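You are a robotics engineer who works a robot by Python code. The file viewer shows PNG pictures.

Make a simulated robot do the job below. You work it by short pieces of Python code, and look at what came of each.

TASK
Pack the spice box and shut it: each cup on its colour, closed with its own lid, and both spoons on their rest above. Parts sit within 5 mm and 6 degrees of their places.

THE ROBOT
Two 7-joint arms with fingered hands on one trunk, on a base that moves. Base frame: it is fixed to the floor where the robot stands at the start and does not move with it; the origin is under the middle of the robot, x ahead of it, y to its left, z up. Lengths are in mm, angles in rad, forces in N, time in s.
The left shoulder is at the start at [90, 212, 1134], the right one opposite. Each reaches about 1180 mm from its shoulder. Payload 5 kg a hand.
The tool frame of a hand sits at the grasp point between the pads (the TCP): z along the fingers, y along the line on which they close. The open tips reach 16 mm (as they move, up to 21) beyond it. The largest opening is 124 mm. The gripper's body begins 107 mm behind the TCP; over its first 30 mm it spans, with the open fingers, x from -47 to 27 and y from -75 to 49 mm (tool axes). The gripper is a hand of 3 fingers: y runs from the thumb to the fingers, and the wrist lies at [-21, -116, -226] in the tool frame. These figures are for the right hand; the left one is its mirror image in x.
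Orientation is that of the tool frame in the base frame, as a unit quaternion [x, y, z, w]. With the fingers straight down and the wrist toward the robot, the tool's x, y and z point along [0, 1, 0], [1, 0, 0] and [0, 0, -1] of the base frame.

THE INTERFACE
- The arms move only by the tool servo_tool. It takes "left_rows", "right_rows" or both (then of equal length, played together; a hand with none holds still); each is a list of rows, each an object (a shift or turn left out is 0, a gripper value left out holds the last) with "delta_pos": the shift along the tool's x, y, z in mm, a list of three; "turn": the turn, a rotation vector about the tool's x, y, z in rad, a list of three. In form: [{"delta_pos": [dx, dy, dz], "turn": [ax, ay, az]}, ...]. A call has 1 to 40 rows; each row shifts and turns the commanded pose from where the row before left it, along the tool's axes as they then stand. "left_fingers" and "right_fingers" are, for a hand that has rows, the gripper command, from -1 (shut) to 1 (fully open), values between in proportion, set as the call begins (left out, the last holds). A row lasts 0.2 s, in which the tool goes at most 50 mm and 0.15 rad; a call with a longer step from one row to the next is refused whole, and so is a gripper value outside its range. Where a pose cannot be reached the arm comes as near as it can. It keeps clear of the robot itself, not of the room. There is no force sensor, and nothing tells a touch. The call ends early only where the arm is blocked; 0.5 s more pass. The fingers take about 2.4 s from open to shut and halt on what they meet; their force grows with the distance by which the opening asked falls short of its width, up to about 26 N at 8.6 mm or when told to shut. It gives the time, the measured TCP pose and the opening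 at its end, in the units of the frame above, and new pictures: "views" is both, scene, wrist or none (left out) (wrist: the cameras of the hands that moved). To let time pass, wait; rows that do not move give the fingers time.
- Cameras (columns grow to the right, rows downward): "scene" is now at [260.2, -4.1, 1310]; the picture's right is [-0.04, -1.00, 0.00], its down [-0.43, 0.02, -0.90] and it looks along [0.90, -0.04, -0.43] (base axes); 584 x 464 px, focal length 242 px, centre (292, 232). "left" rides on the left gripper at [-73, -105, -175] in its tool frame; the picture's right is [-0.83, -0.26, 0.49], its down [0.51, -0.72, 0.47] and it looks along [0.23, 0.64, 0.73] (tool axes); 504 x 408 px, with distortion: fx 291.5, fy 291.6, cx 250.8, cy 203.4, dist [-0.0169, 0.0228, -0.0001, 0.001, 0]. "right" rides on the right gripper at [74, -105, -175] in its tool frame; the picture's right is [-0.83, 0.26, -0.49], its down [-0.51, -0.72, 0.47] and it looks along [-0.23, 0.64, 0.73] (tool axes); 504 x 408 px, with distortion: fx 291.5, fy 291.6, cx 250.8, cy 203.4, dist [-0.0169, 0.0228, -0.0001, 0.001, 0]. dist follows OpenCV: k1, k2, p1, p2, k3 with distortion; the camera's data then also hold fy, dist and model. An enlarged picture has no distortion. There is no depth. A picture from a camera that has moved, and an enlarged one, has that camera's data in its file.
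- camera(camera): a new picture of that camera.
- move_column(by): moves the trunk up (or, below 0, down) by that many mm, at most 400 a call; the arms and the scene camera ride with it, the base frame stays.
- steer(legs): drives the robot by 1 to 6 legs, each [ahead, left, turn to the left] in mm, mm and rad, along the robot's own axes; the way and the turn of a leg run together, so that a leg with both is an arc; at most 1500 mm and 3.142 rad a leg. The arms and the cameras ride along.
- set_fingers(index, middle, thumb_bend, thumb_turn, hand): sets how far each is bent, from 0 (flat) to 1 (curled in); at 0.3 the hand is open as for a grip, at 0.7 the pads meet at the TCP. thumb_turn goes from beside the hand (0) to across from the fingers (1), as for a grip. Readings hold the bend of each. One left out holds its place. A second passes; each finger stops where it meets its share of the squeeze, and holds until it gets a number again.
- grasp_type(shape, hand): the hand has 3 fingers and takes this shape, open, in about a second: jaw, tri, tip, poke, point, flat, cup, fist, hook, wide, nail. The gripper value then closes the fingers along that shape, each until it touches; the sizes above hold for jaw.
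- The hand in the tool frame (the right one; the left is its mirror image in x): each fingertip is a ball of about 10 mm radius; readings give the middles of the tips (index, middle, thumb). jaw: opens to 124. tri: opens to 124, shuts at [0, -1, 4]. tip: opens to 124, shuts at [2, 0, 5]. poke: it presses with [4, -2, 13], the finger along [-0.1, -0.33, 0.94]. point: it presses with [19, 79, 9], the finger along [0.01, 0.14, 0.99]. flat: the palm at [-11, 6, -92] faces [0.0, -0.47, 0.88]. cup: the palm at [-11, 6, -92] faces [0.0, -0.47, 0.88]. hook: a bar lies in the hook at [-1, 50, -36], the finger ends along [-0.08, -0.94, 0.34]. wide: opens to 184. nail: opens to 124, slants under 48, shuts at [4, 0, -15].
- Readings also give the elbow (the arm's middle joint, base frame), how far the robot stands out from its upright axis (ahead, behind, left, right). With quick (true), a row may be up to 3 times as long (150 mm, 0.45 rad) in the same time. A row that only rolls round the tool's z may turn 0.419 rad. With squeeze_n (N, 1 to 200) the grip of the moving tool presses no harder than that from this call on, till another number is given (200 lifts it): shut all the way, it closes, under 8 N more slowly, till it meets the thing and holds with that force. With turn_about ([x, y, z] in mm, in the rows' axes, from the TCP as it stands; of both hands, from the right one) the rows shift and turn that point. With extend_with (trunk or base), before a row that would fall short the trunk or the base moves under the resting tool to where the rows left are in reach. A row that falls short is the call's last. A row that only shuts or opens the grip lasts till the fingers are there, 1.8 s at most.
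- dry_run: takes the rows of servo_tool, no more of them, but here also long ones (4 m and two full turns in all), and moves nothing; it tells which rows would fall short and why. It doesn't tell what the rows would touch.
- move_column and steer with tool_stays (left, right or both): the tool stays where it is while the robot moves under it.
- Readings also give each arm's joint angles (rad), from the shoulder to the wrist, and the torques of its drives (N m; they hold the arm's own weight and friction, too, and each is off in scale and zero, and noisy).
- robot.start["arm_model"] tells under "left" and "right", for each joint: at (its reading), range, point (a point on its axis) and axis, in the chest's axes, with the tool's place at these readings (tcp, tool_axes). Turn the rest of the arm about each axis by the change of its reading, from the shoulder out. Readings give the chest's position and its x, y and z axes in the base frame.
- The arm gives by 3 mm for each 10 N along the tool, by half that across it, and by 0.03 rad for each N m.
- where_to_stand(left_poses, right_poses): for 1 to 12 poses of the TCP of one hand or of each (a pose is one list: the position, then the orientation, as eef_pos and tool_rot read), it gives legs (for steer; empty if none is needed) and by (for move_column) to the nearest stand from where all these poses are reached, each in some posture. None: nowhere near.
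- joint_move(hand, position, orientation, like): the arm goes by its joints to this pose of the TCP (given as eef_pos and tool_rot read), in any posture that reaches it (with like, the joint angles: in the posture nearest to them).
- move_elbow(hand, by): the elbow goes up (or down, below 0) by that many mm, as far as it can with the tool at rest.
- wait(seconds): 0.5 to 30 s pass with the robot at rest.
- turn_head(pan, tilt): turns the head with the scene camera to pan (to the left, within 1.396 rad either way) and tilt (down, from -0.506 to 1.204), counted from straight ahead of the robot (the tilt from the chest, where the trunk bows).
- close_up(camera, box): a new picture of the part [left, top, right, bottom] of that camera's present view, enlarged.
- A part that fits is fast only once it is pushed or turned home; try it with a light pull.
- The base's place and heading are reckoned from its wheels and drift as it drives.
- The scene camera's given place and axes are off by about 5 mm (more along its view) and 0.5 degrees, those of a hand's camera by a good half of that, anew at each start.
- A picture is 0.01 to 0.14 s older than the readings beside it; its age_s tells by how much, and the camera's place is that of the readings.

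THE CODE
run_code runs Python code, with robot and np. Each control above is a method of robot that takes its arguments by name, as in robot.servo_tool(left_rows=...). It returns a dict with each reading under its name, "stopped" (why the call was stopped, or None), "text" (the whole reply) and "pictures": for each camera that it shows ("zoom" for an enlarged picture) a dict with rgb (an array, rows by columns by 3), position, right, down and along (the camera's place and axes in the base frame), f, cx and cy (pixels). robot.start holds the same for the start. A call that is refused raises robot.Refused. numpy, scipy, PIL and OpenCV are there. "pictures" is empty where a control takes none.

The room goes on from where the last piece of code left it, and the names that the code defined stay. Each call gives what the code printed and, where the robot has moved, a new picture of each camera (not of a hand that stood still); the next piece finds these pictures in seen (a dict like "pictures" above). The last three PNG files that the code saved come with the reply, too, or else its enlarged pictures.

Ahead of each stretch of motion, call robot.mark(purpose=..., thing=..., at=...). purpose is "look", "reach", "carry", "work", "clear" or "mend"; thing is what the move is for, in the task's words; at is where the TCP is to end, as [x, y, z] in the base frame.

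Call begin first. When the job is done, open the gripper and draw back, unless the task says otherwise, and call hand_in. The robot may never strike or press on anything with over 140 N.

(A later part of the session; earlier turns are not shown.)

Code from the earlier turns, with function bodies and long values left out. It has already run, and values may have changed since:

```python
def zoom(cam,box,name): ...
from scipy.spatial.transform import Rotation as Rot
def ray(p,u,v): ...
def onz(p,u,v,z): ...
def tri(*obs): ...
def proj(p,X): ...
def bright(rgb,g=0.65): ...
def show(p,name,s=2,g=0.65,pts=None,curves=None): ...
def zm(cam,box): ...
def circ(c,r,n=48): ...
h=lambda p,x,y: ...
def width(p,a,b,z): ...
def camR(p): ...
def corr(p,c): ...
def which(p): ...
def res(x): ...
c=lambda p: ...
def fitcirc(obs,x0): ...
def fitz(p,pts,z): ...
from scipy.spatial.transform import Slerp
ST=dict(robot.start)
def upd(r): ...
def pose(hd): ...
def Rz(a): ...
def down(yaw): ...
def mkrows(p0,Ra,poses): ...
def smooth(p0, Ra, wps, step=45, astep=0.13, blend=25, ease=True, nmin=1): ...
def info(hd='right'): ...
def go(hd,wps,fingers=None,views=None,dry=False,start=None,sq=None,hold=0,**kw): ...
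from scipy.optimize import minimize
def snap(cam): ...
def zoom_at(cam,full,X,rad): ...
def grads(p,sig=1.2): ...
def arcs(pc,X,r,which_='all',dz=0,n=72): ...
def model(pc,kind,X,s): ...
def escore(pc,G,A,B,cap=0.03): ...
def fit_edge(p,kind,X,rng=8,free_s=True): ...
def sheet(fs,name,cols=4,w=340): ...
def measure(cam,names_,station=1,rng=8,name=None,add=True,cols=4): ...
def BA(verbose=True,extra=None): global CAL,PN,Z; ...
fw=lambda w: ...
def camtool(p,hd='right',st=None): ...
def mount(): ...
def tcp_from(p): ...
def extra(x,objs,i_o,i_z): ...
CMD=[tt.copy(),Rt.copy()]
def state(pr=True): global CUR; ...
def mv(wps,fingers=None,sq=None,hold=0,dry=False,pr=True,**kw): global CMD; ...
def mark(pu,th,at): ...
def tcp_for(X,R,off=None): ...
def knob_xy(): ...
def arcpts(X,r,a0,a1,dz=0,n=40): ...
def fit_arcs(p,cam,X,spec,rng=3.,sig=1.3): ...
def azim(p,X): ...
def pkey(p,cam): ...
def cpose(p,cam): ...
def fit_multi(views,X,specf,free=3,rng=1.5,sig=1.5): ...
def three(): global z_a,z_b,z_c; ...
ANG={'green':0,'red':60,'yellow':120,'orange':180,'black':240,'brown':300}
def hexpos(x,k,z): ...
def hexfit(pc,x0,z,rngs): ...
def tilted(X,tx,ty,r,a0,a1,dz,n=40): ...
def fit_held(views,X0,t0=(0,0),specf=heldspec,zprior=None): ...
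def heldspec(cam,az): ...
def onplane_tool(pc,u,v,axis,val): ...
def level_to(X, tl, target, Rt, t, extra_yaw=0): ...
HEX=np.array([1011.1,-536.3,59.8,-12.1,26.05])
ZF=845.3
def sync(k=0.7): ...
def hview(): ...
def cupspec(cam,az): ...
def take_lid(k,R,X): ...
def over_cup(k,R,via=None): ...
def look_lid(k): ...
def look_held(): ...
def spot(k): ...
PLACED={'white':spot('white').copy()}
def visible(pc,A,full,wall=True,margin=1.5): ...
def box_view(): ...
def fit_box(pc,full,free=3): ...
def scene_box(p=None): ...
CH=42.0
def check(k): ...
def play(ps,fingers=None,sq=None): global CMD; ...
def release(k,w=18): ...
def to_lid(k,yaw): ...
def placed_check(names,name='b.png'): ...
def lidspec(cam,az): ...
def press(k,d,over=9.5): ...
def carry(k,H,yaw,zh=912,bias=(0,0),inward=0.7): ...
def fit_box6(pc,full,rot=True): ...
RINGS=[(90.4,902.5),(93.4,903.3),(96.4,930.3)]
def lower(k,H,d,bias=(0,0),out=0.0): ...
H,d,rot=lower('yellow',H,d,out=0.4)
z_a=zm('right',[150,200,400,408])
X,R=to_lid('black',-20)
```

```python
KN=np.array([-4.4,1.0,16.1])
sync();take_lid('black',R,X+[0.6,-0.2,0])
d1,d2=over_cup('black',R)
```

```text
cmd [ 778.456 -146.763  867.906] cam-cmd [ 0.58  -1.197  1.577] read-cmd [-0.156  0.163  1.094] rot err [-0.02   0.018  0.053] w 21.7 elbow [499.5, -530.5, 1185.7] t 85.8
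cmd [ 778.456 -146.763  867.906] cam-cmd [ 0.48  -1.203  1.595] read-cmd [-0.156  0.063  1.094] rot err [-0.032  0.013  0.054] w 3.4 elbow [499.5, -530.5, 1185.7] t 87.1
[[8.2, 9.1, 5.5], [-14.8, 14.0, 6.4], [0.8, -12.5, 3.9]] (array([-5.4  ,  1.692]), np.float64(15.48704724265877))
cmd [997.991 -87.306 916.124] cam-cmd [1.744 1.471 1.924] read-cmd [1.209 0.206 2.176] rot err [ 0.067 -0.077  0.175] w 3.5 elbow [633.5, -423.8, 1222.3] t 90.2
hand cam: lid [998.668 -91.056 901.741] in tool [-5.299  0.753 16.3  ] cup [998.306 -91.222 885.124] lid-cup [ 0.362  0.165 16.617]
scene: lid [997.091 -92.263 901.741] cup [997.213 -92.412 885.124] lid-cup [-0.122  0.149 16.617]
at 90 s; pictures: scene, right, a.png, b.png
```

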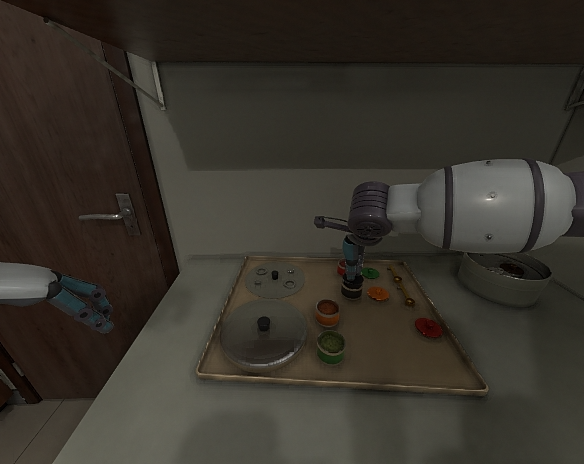

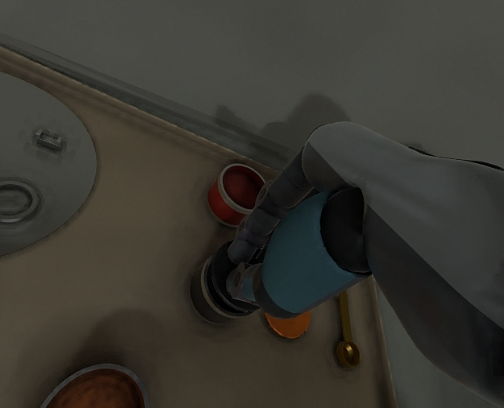

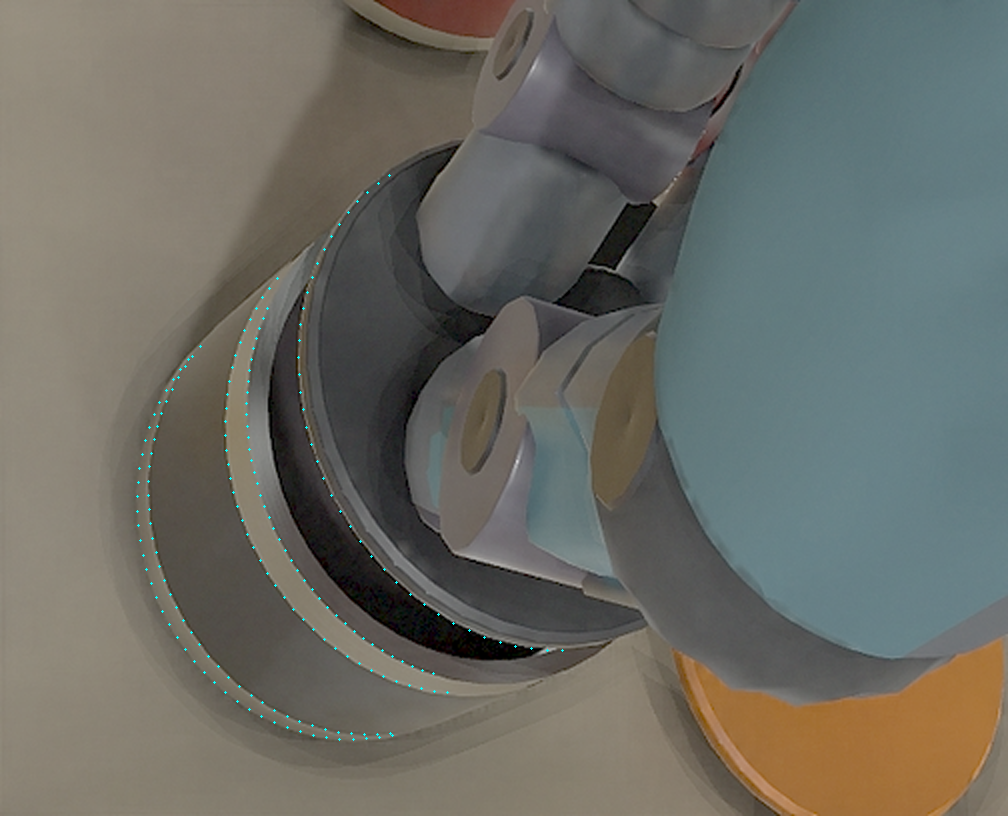

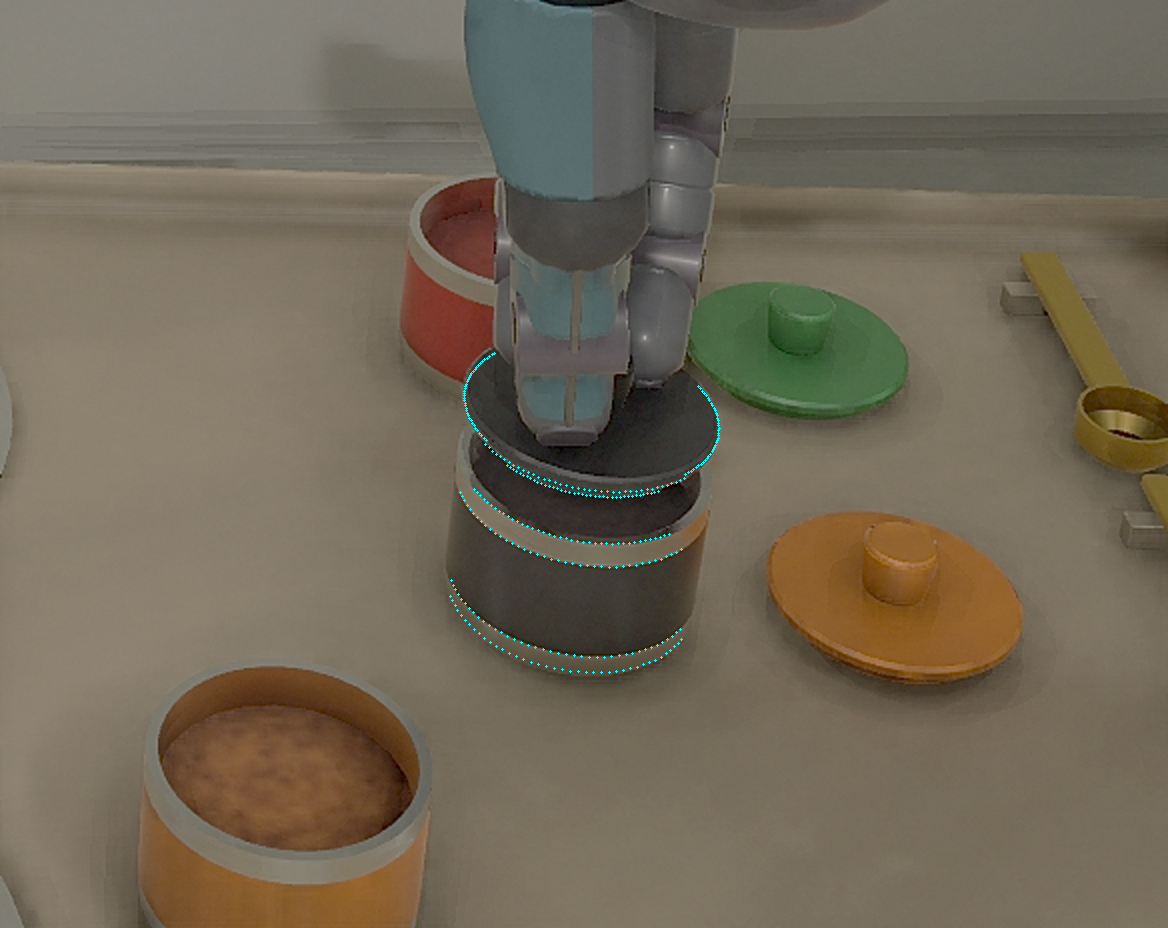

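```python
H=press('black',(d1+d2)/2)
```

```text
cmd [997.871 -87.464 892.407] cam-cmd [ 0.805 -0.072 10.764] read-cmd [1.529 1.864 9.593] rot err [ 0.213 -0.166  0.259] w 3.8 elbow [634.5, -419.6, 1214.7] t 92.2
[25.29, 4.99, 10.82, -0.66, 0.62, -0.15, 0.44]
cmd [997.871 -87.464 910.907] cam-cmd [ 1.163 -1.585  0.473] read-cmd [ 0.029 -0.536  1.393] rot err [-0.022  0.02   0.015] w 2.9 elbow [632.7, -423.3, 1224.4] t 93.5
held [998.03  -94.409 895.049] tilt [ 0.591 -0.771] in tool [-5.373  0.891 16.334] tips [[8.3, 7.8, 4.9], [-15.8, 15.0, 5.8], [0.6, -12.7, 4.0]]
at 94 s; pictures: scene, right, c.png, a.png, b.png
```

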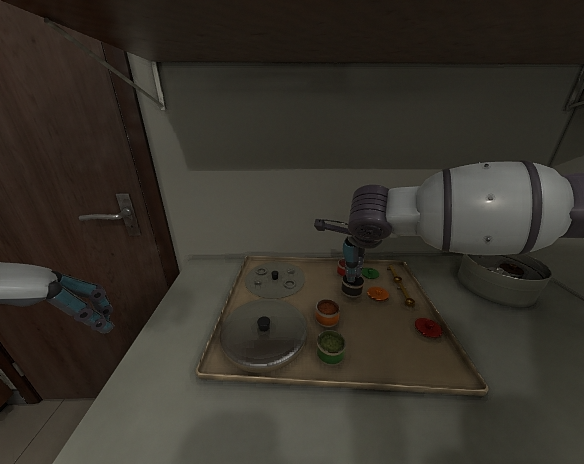

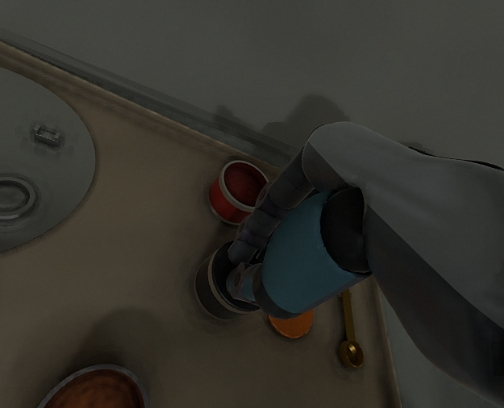

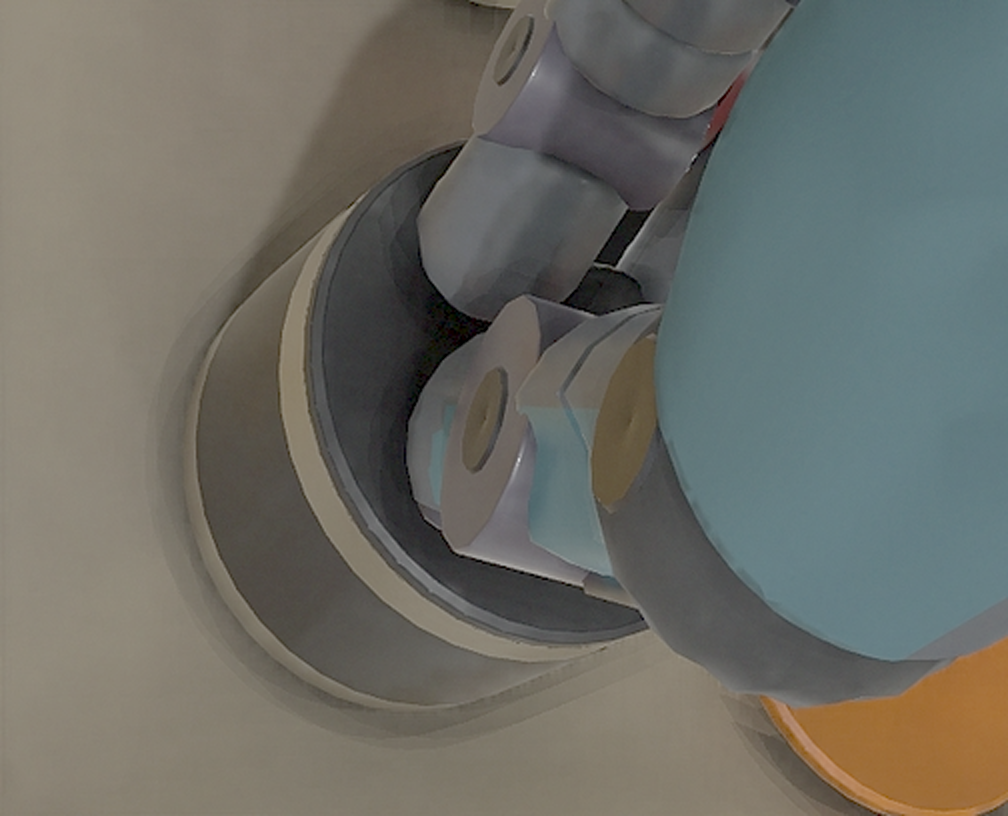

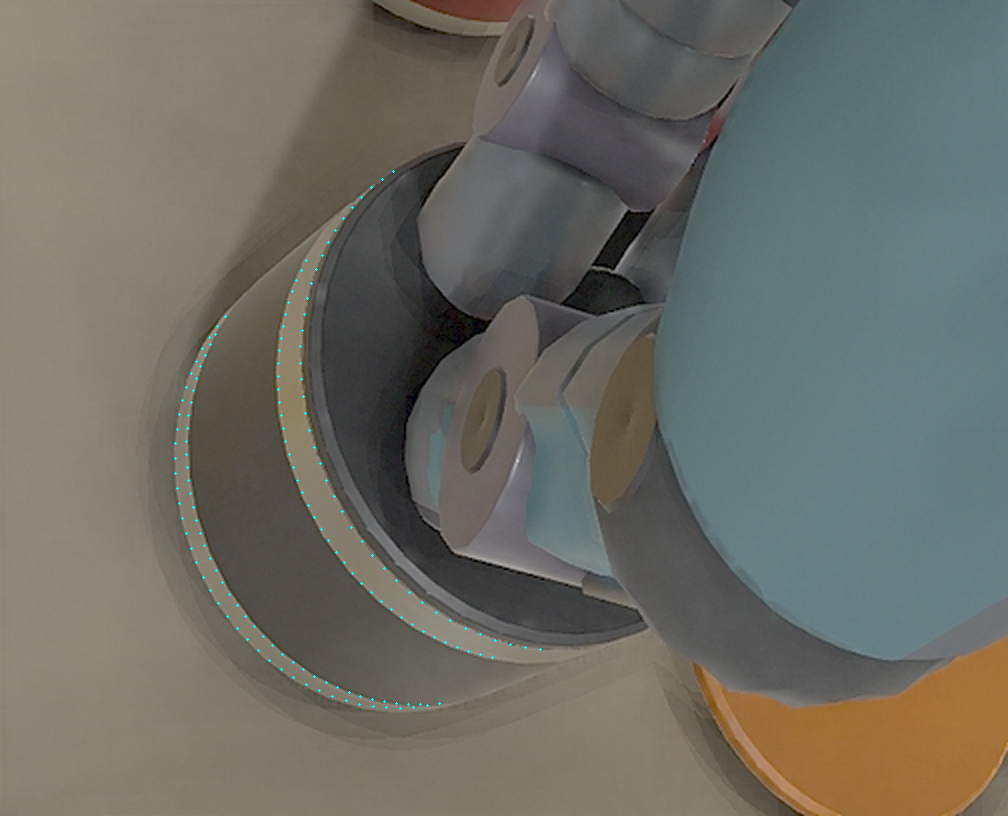

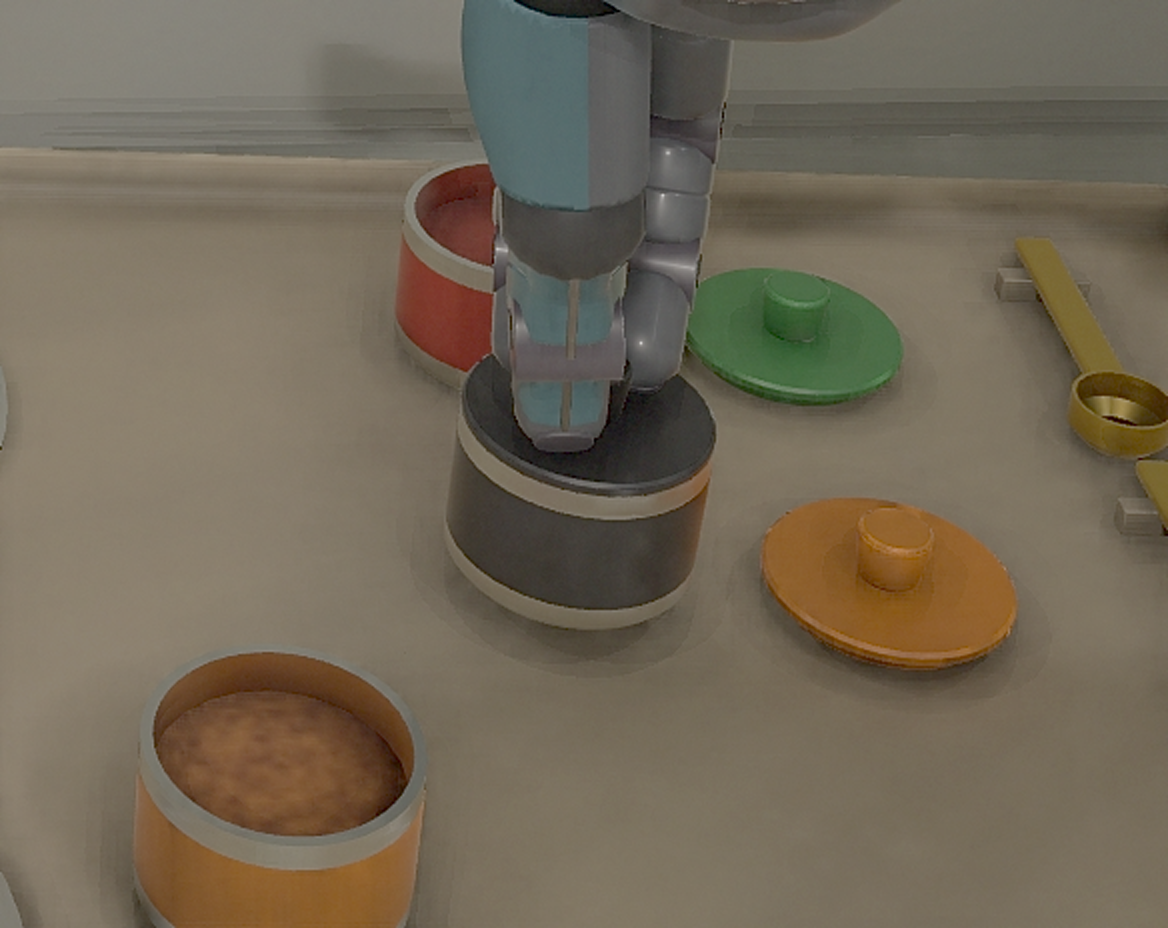

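```python
sync();carry('black',H,-20)
H,d,rot=check('black')
d,rot=placed_check(['white','brown','yellow'],'c.png')
```

```text
cmd [ 975.454 -577.72   970.261] cam-cmd [-1.025 -0.453 -0.602] read-cmd [ 0.046  0.12  -0.761] rot err [ 0.047 -0.213 -0.229] w 1.4 elbow [418.1, -563.5, 1180.0] t 97.9
[835.0, 289.0, 774.0, 781.0]
held [ 973.614 -583.422  953.386] tilt [ 0.703 -1.743] in tool [-5.004  1.148 16.331] tips [[8.9, 6.4, 4.2], [-15.8, 15.0, 5.8], [0.3, -12.3, 2.9]]
box [ 0.704 -0.798 -0.193] [ 0.247  0.266 -0.189] 420
top-spot [ -0.859   1.146 108.28 ] bottom-spot [ 0.418  1.662 66.302]
box [ 0.705 -0.798 -0.194] [ 0.246  0.265 -0.187] 420
white off its spot [0.977 1.851] 108
brown off its spot [ 1.497 -0.131] 52
yellow off its spot [1.847 0.182] 108
at 98 s; pictures: scene, right, a.png, b.png, c.png
```

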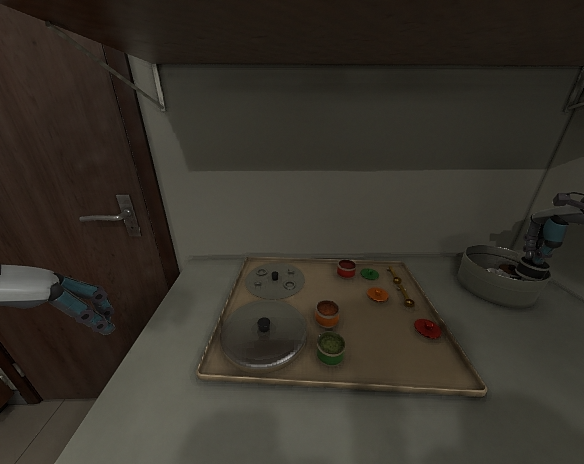

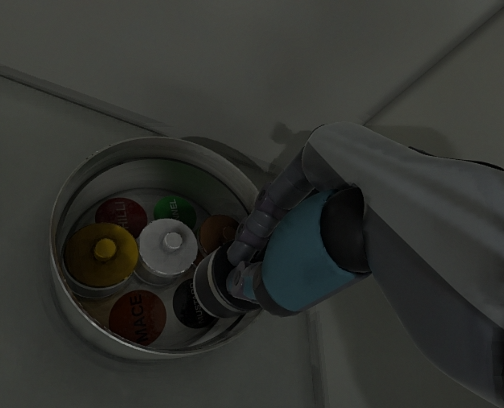

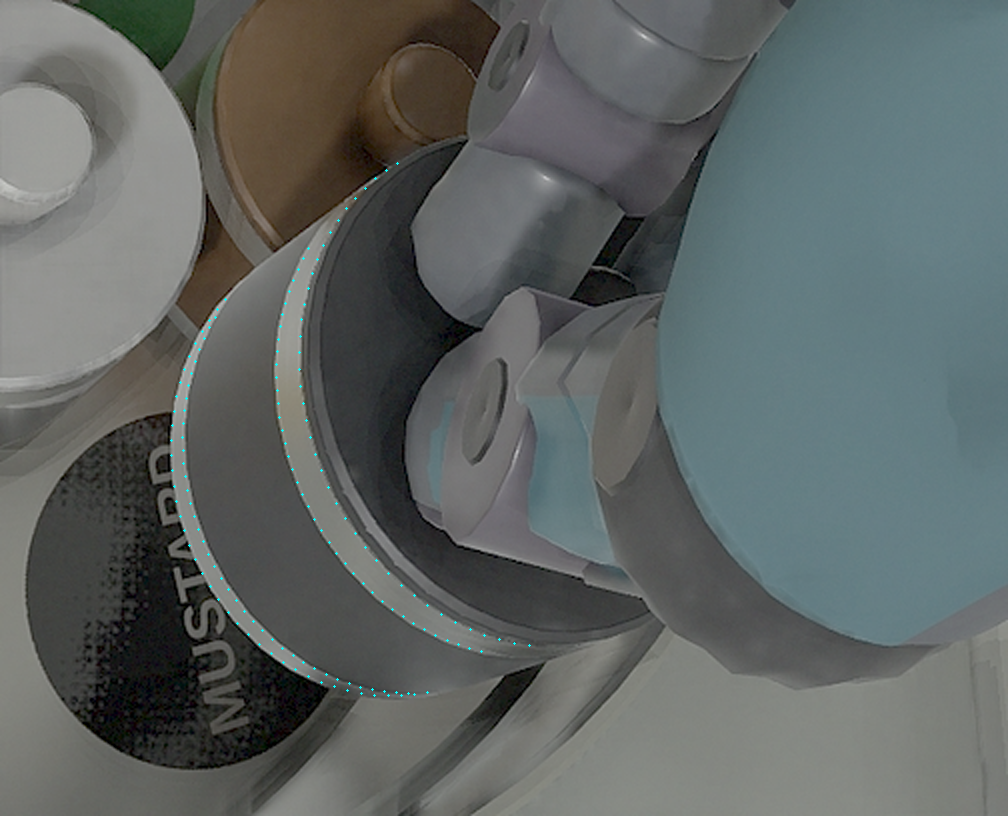

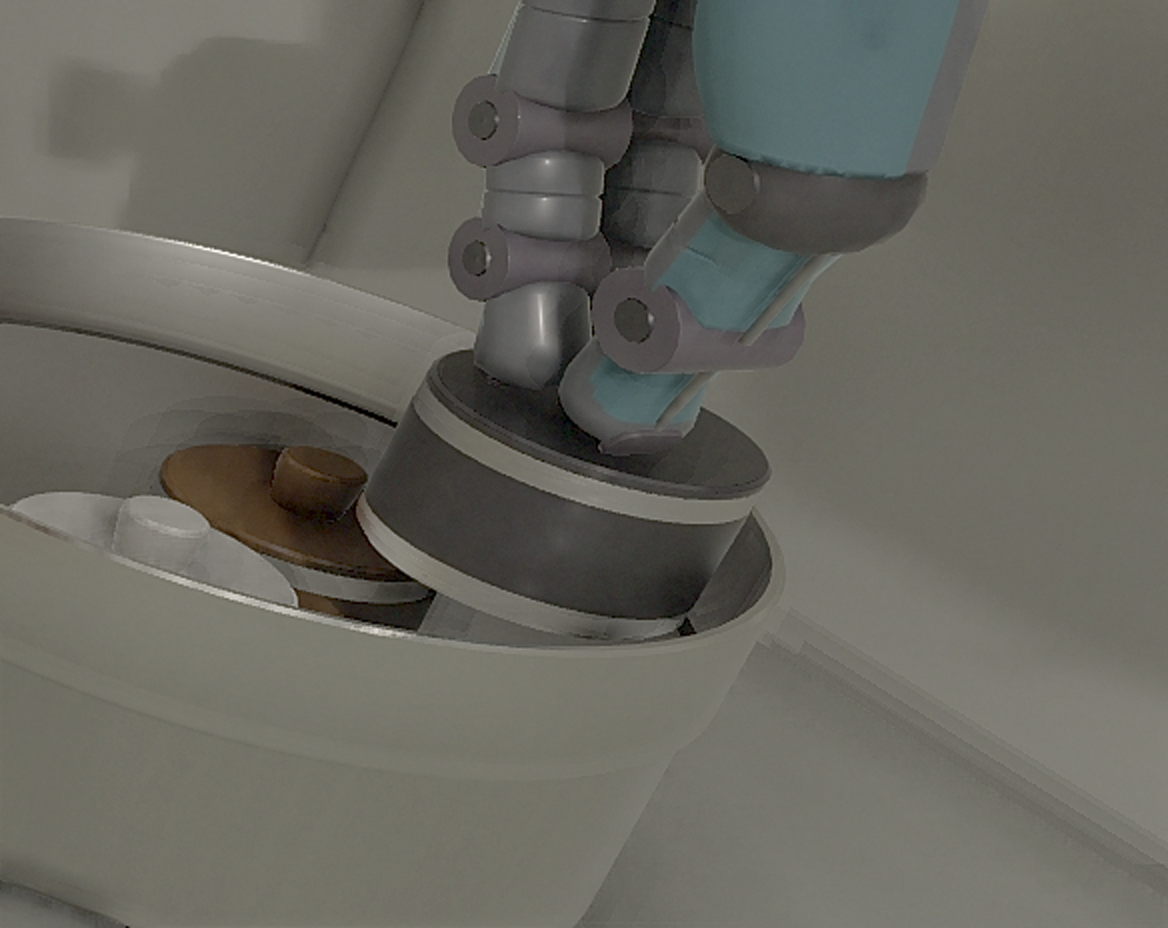

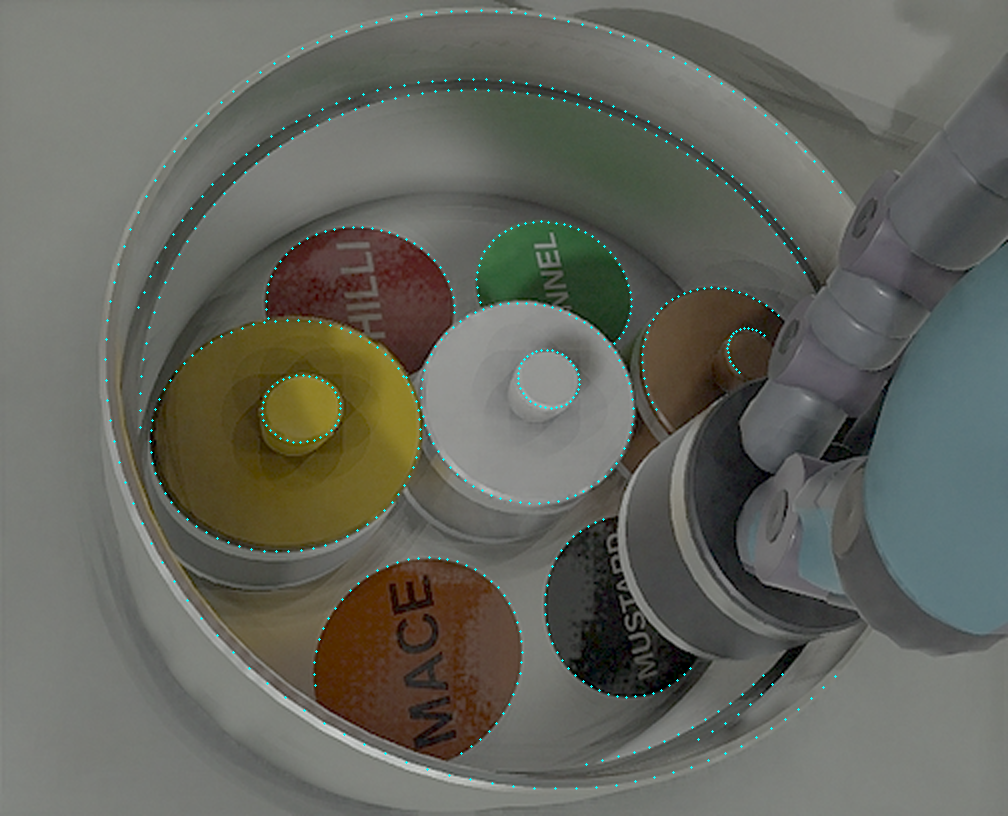

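```python
H,d,rot=lower('black',H,d,bias=(-0.4,0.8))
```

```text
cmd [ 976.31  -577.907  903.603] cam-cmd [ 2.336 -0.36   0.364] read-cmd [0.09  1.007 0.297] rot err [ 0.167 -0.459 -0.136] w 2.1 elbow [426.5, -559.9, 1169.8] t 100.4
held [ 977.5   -583.952  887.776] tilt [-0.158 -0.049] in tool [-5.3    1.242 16.315] tips [[7.4, 6.7, 3.8], [-15.8, 15.0, 5.8], [0.3, -12.3, 2.9]]
box [ 2.488 -1.028 -0.454] [ 0.248  0.218 -0.065] 364
top-spot [ 1.243  0.846 42.929] bottom-spot [1.279 0.73  0.93 ]
at 100 s; pictures: scene, right, a.png, b.png, c.png
```

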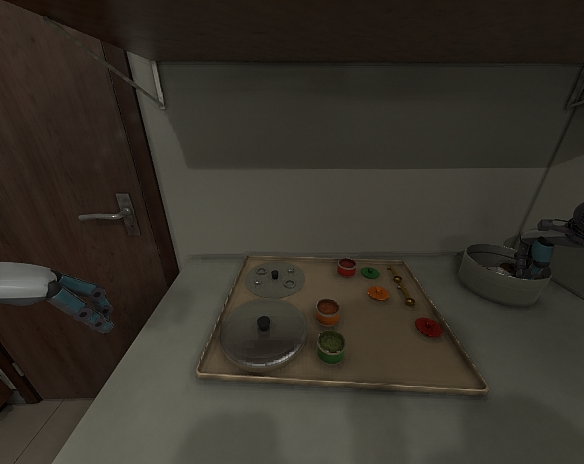

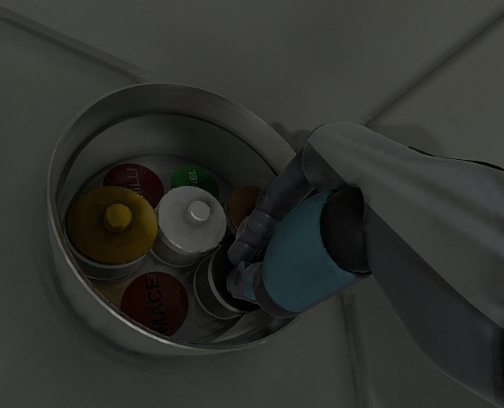

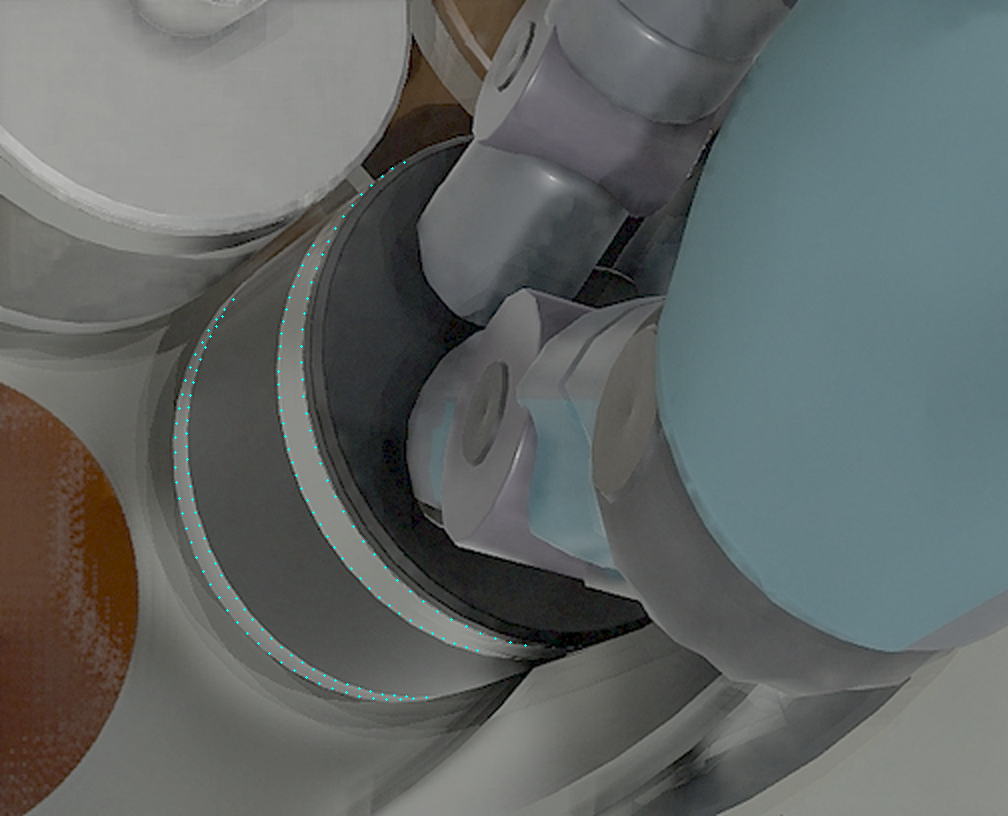

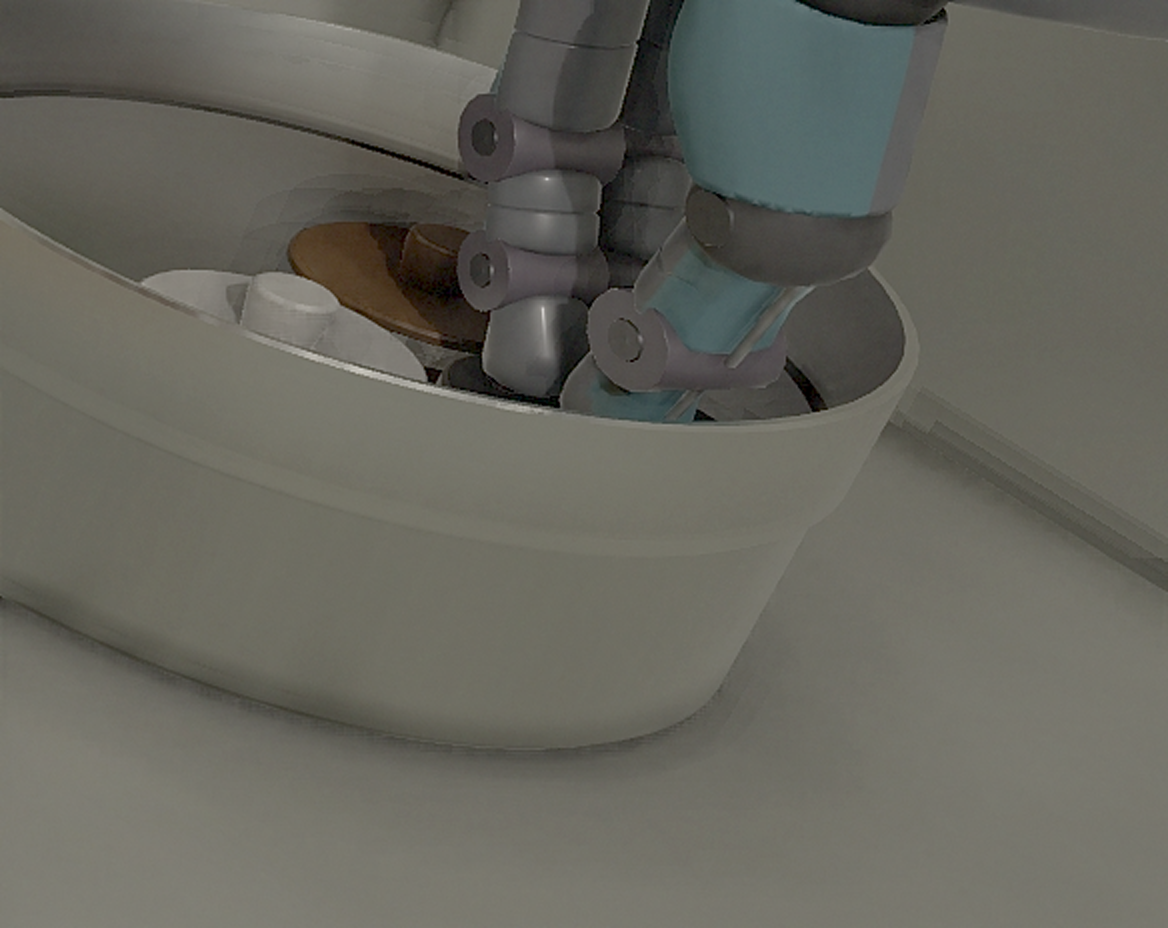

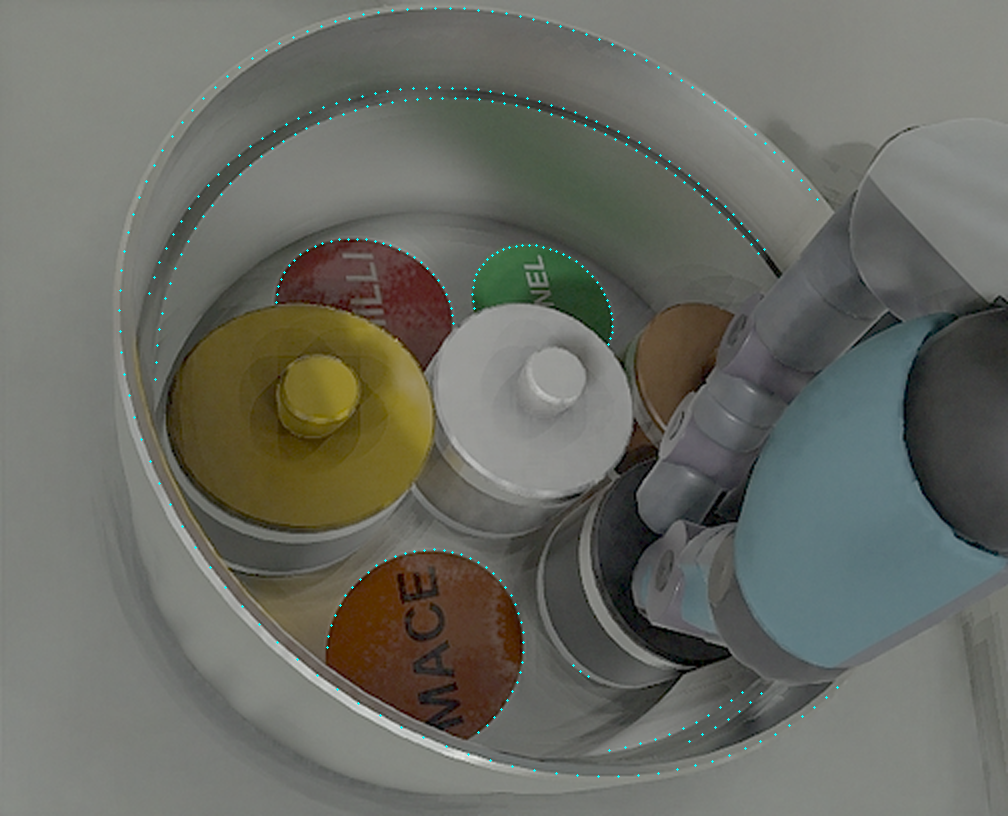

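```python
PLACED['black']=spot('black')+[1.25,.8,0]
release('black cup',w=17)
d,rot=placed_check(['white','brown','yellow','black'],'b.png')
X,R=to_lid('red',-40)
```

```text
cmd [ 976.31  -577.907  941.603] cam-cmd [-0.713 -1.112 -0.222] read-cmd [-1.21   0.707  0.297] rot err [ 0.18  -0.479 -0.245] w 16.2 elbow [423.4, -561.1, 1172.0] t 103.3
[[7.2, 17.3, 4.5], [-15.8, 17.7, 5.2], [0.3, -20.1, 4.7]]
box [ 0.579 -1.224 -1.028] [ 0.216  0.215 -0.037] 377
white off its spot [0.834 1.826] 106
brown off its spot [1.374 0.115] 44
yellow off its spot [1.694 0.109] 108
black hidden
cmd [ 863.725 -236.879  889.602] cam-cmd [0.555 0.752 0.964] read-cmd [0.575 0.779 1.098] rot err [ 0.237  0.015 -0.17 ] w 21.5 elbow [501.0, -528.9, 1189.0] t 106.1
red lid [ 861.194 -241.212  851.502] [-0.469 -0.32   0.   ]
at 106 s; pictures: scene, right, b.png, a.png
```

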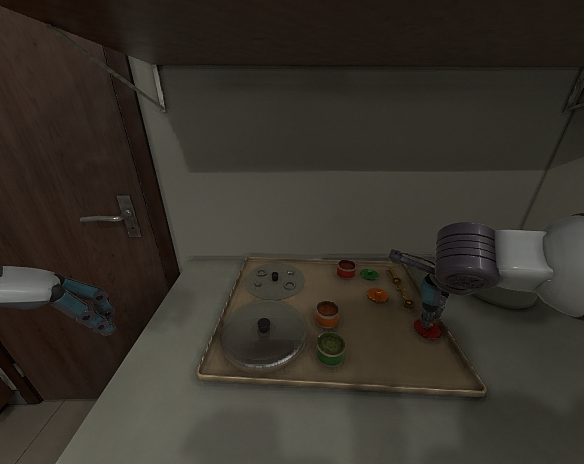

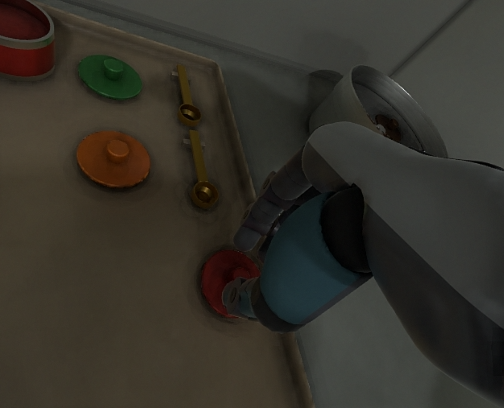

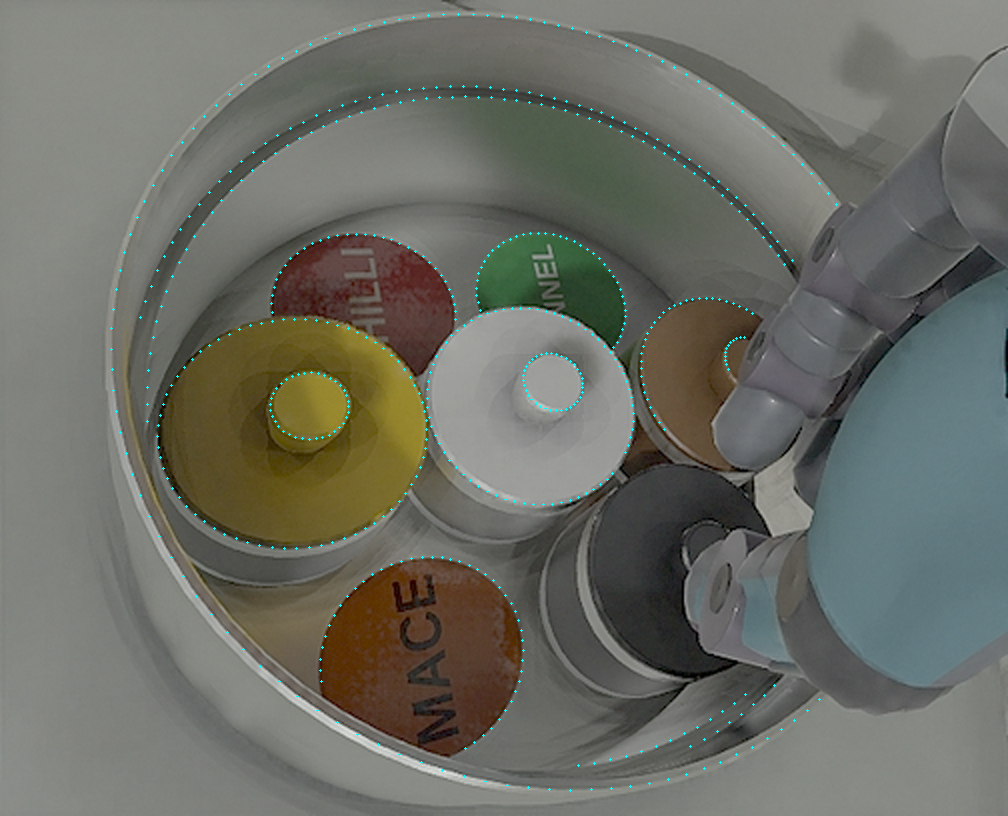

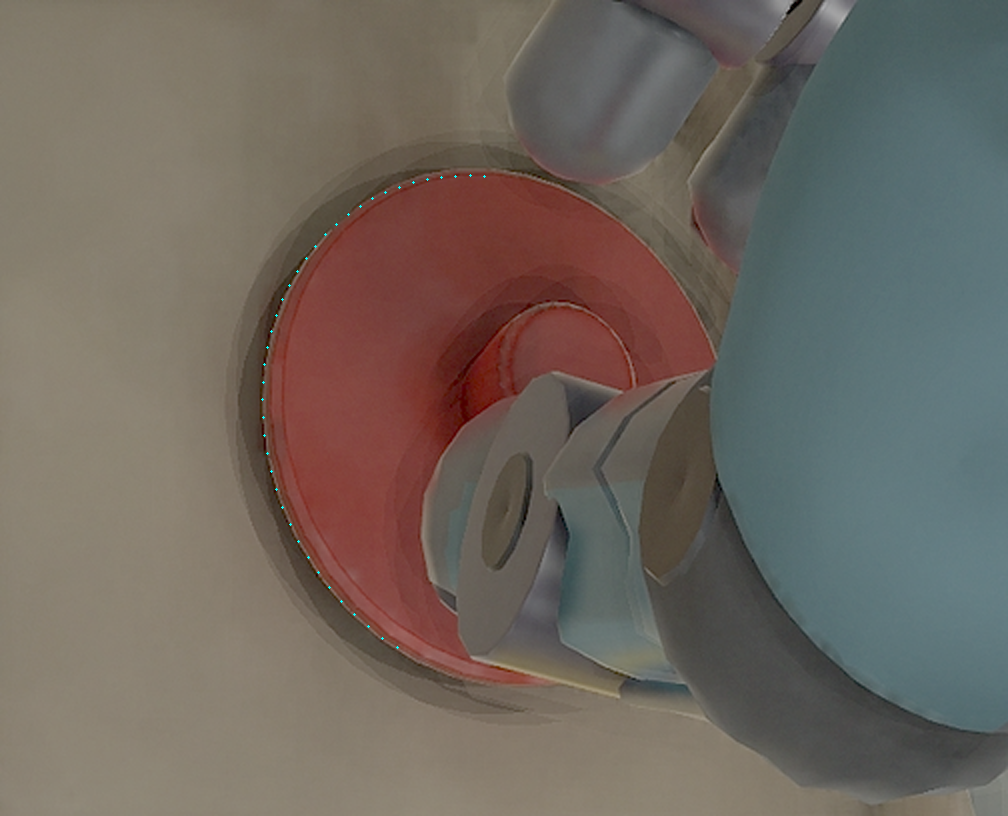

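```python
SPV=[zm('right',[130,55,270,215])];SPV[0]['pose']=tcp_from(CUR);show(SPV[0],'c.png',g=.5)
spm=measure('right',['l_green','l_orange'],add=False,rng=3)
sync();take_lid('red',R,X+[0.3,0,0])
d1,d2=over_cup('red',R)
```

```text
right l_green [1088.374 -180.831  851.502] d [-0.454 -1.161] s 1.004 sc 0.207
right l_orange [ 987.843 -168.655  851.502] d [-1.29  -0.752] s 1.024 sc 0.257
cmd [ 863.395 -237.417  867.284] cam-cmd [ 0.024 -0.931  1.603] read-cmd [0.605 1.017 0.916] rot err [ 0.308 -0.139 -0.14 ] w 21.6 elbow [501.9, -528.9, 1183.9] t 107.5
cmd [ 863.395 -237.417  867.284] cam-cmd [-0.25  -0.641  1.289] read-cmd [0.305 1.317 0.716] rot err [ 0.354 -0.135 -0.126] w 6.4 elbow [501.9, -528.9, 1183.9] t 108.6
[[8.0, 9.5, 4.4], [-15.7, 13.1, 4.9], [-0.4, -16.5, 2.7]] (array([-5.635, -0.452]), np.float64(16.880536205123065))
cmd [1099.035  -99.623  916.124] cam-cmd [-0.712 -0.576  0.086] read-cmd [-0.335  0.023 -0.424] rot err [-0.034 -0.154 -0.078] w 0.2 elbow [690.3, -352.9, 1216.7] t 111.7
hand cam: lid [1094.157 -101.137  899.906] in tool [-3.421 -2.624 16.294] cup [1096.421 -104.778  885.124] lid-cup [-2.264  3.641 14.781]
scene: lid [1091.794 -103.507  899.906] cup [1097.743 -104.398  885.124] lid-cup [-5.949  0.891 14.781]
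at 113 s; pictures: scene, right, c.png, a.png, b.png
```

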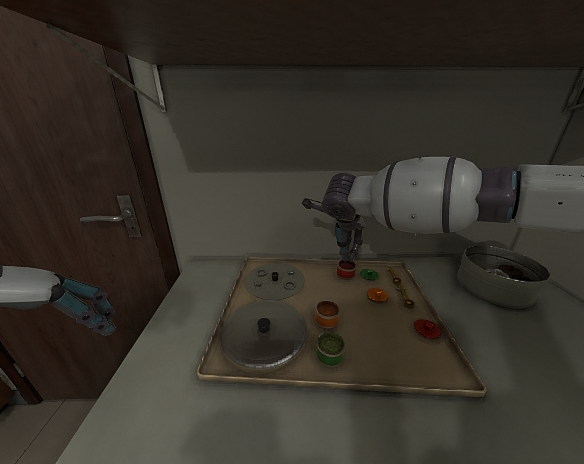

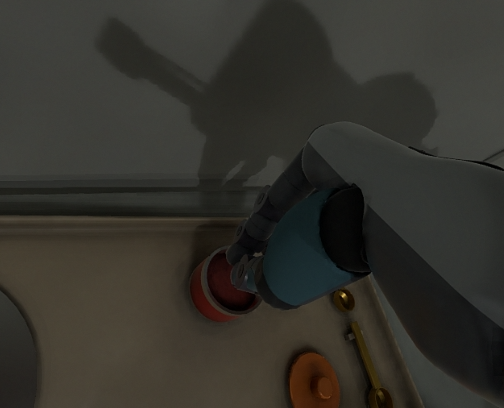

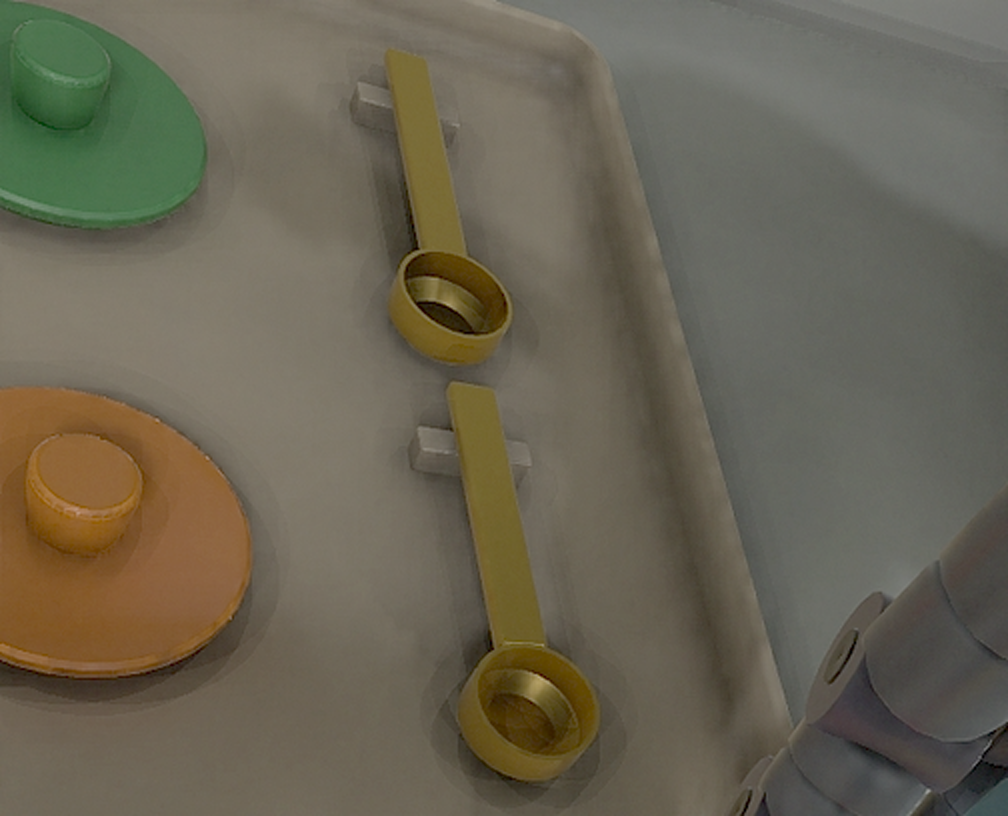

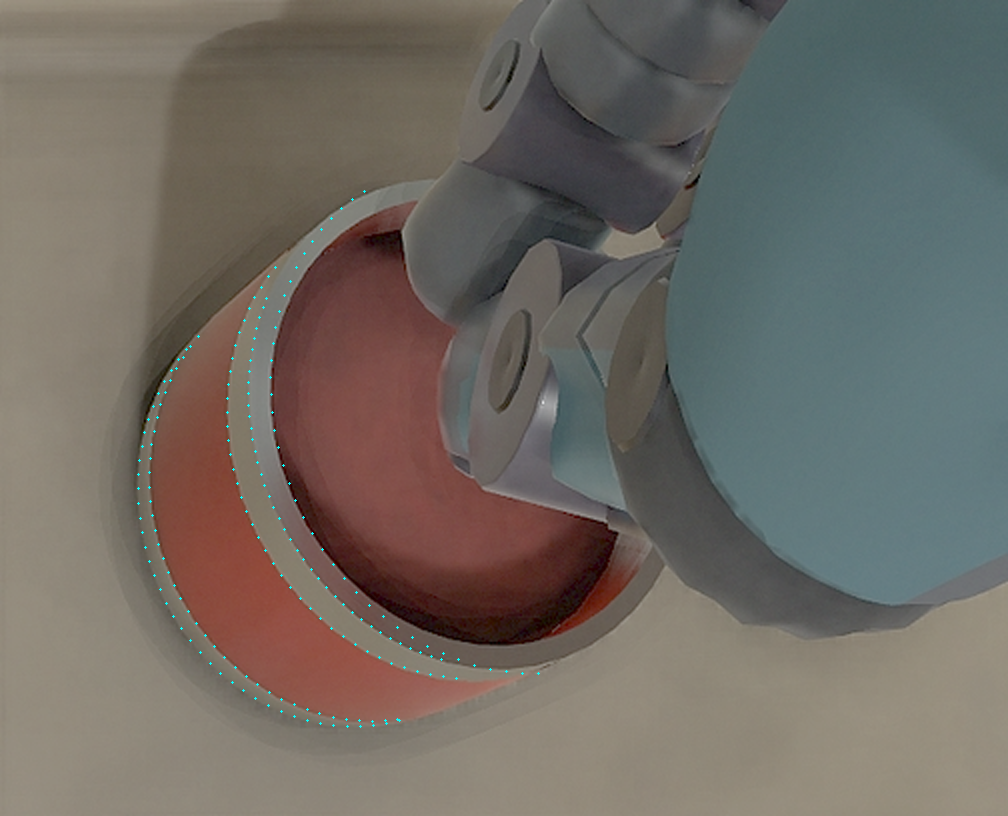

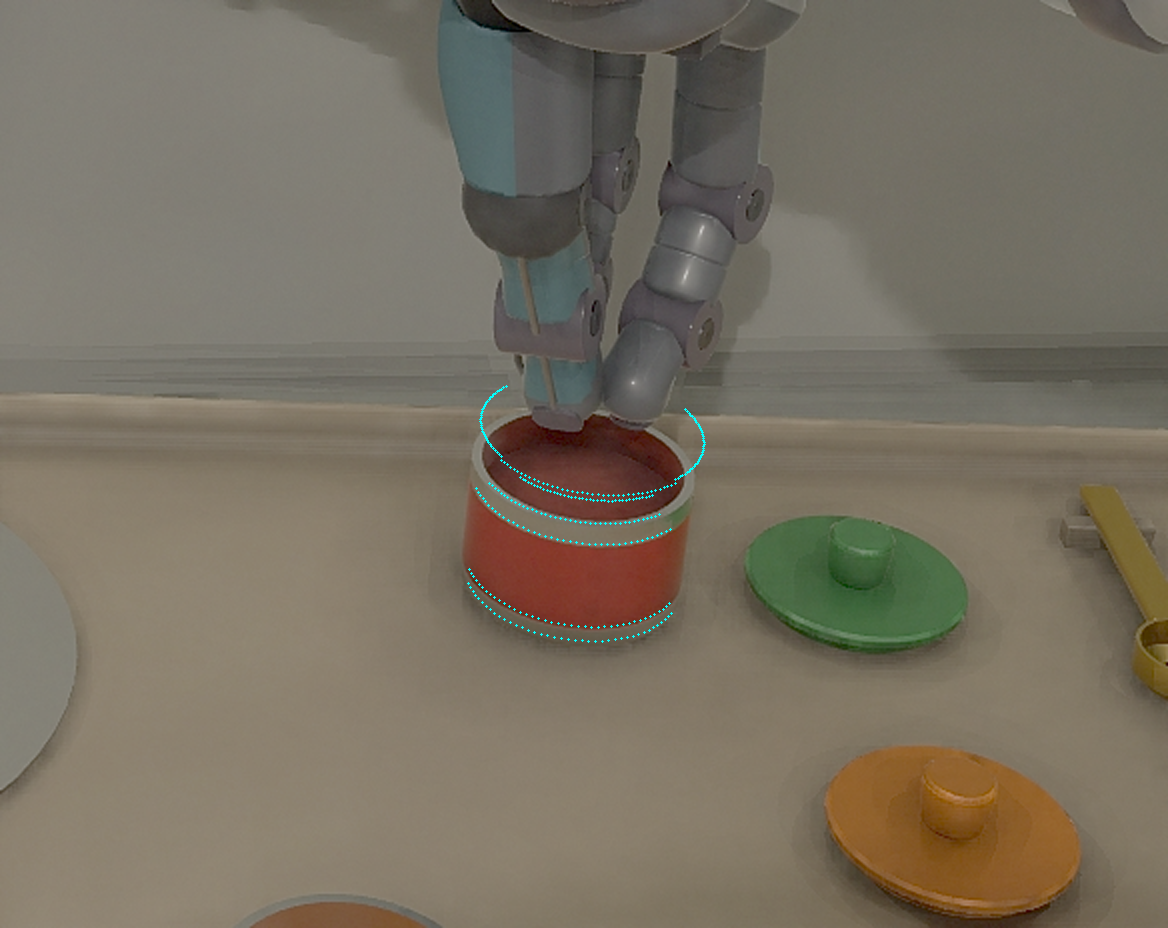

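```python
m=measure('scene',['l_red','l_orange','c_green'],add=False,rng=12,name='a.png',cols=3)
p=zm('scene',[385,280,465,350]);show(p,'b.png',g=.5)
```

```text
scene l_red [ 862.487 -241.18   851.502] d [ 0.824 -0.288] s 0.998 sc 0.244
scene l_orange [ 989.61  -168.019  851.502] d [ 0.477 -0.116] s 1.003 sc 0.250
scene c_green [807.477   6.31  885.124] d [0.148 0.042] s 1.006 sc 0.197
at 117 s; pictures: a.png, b.png
```

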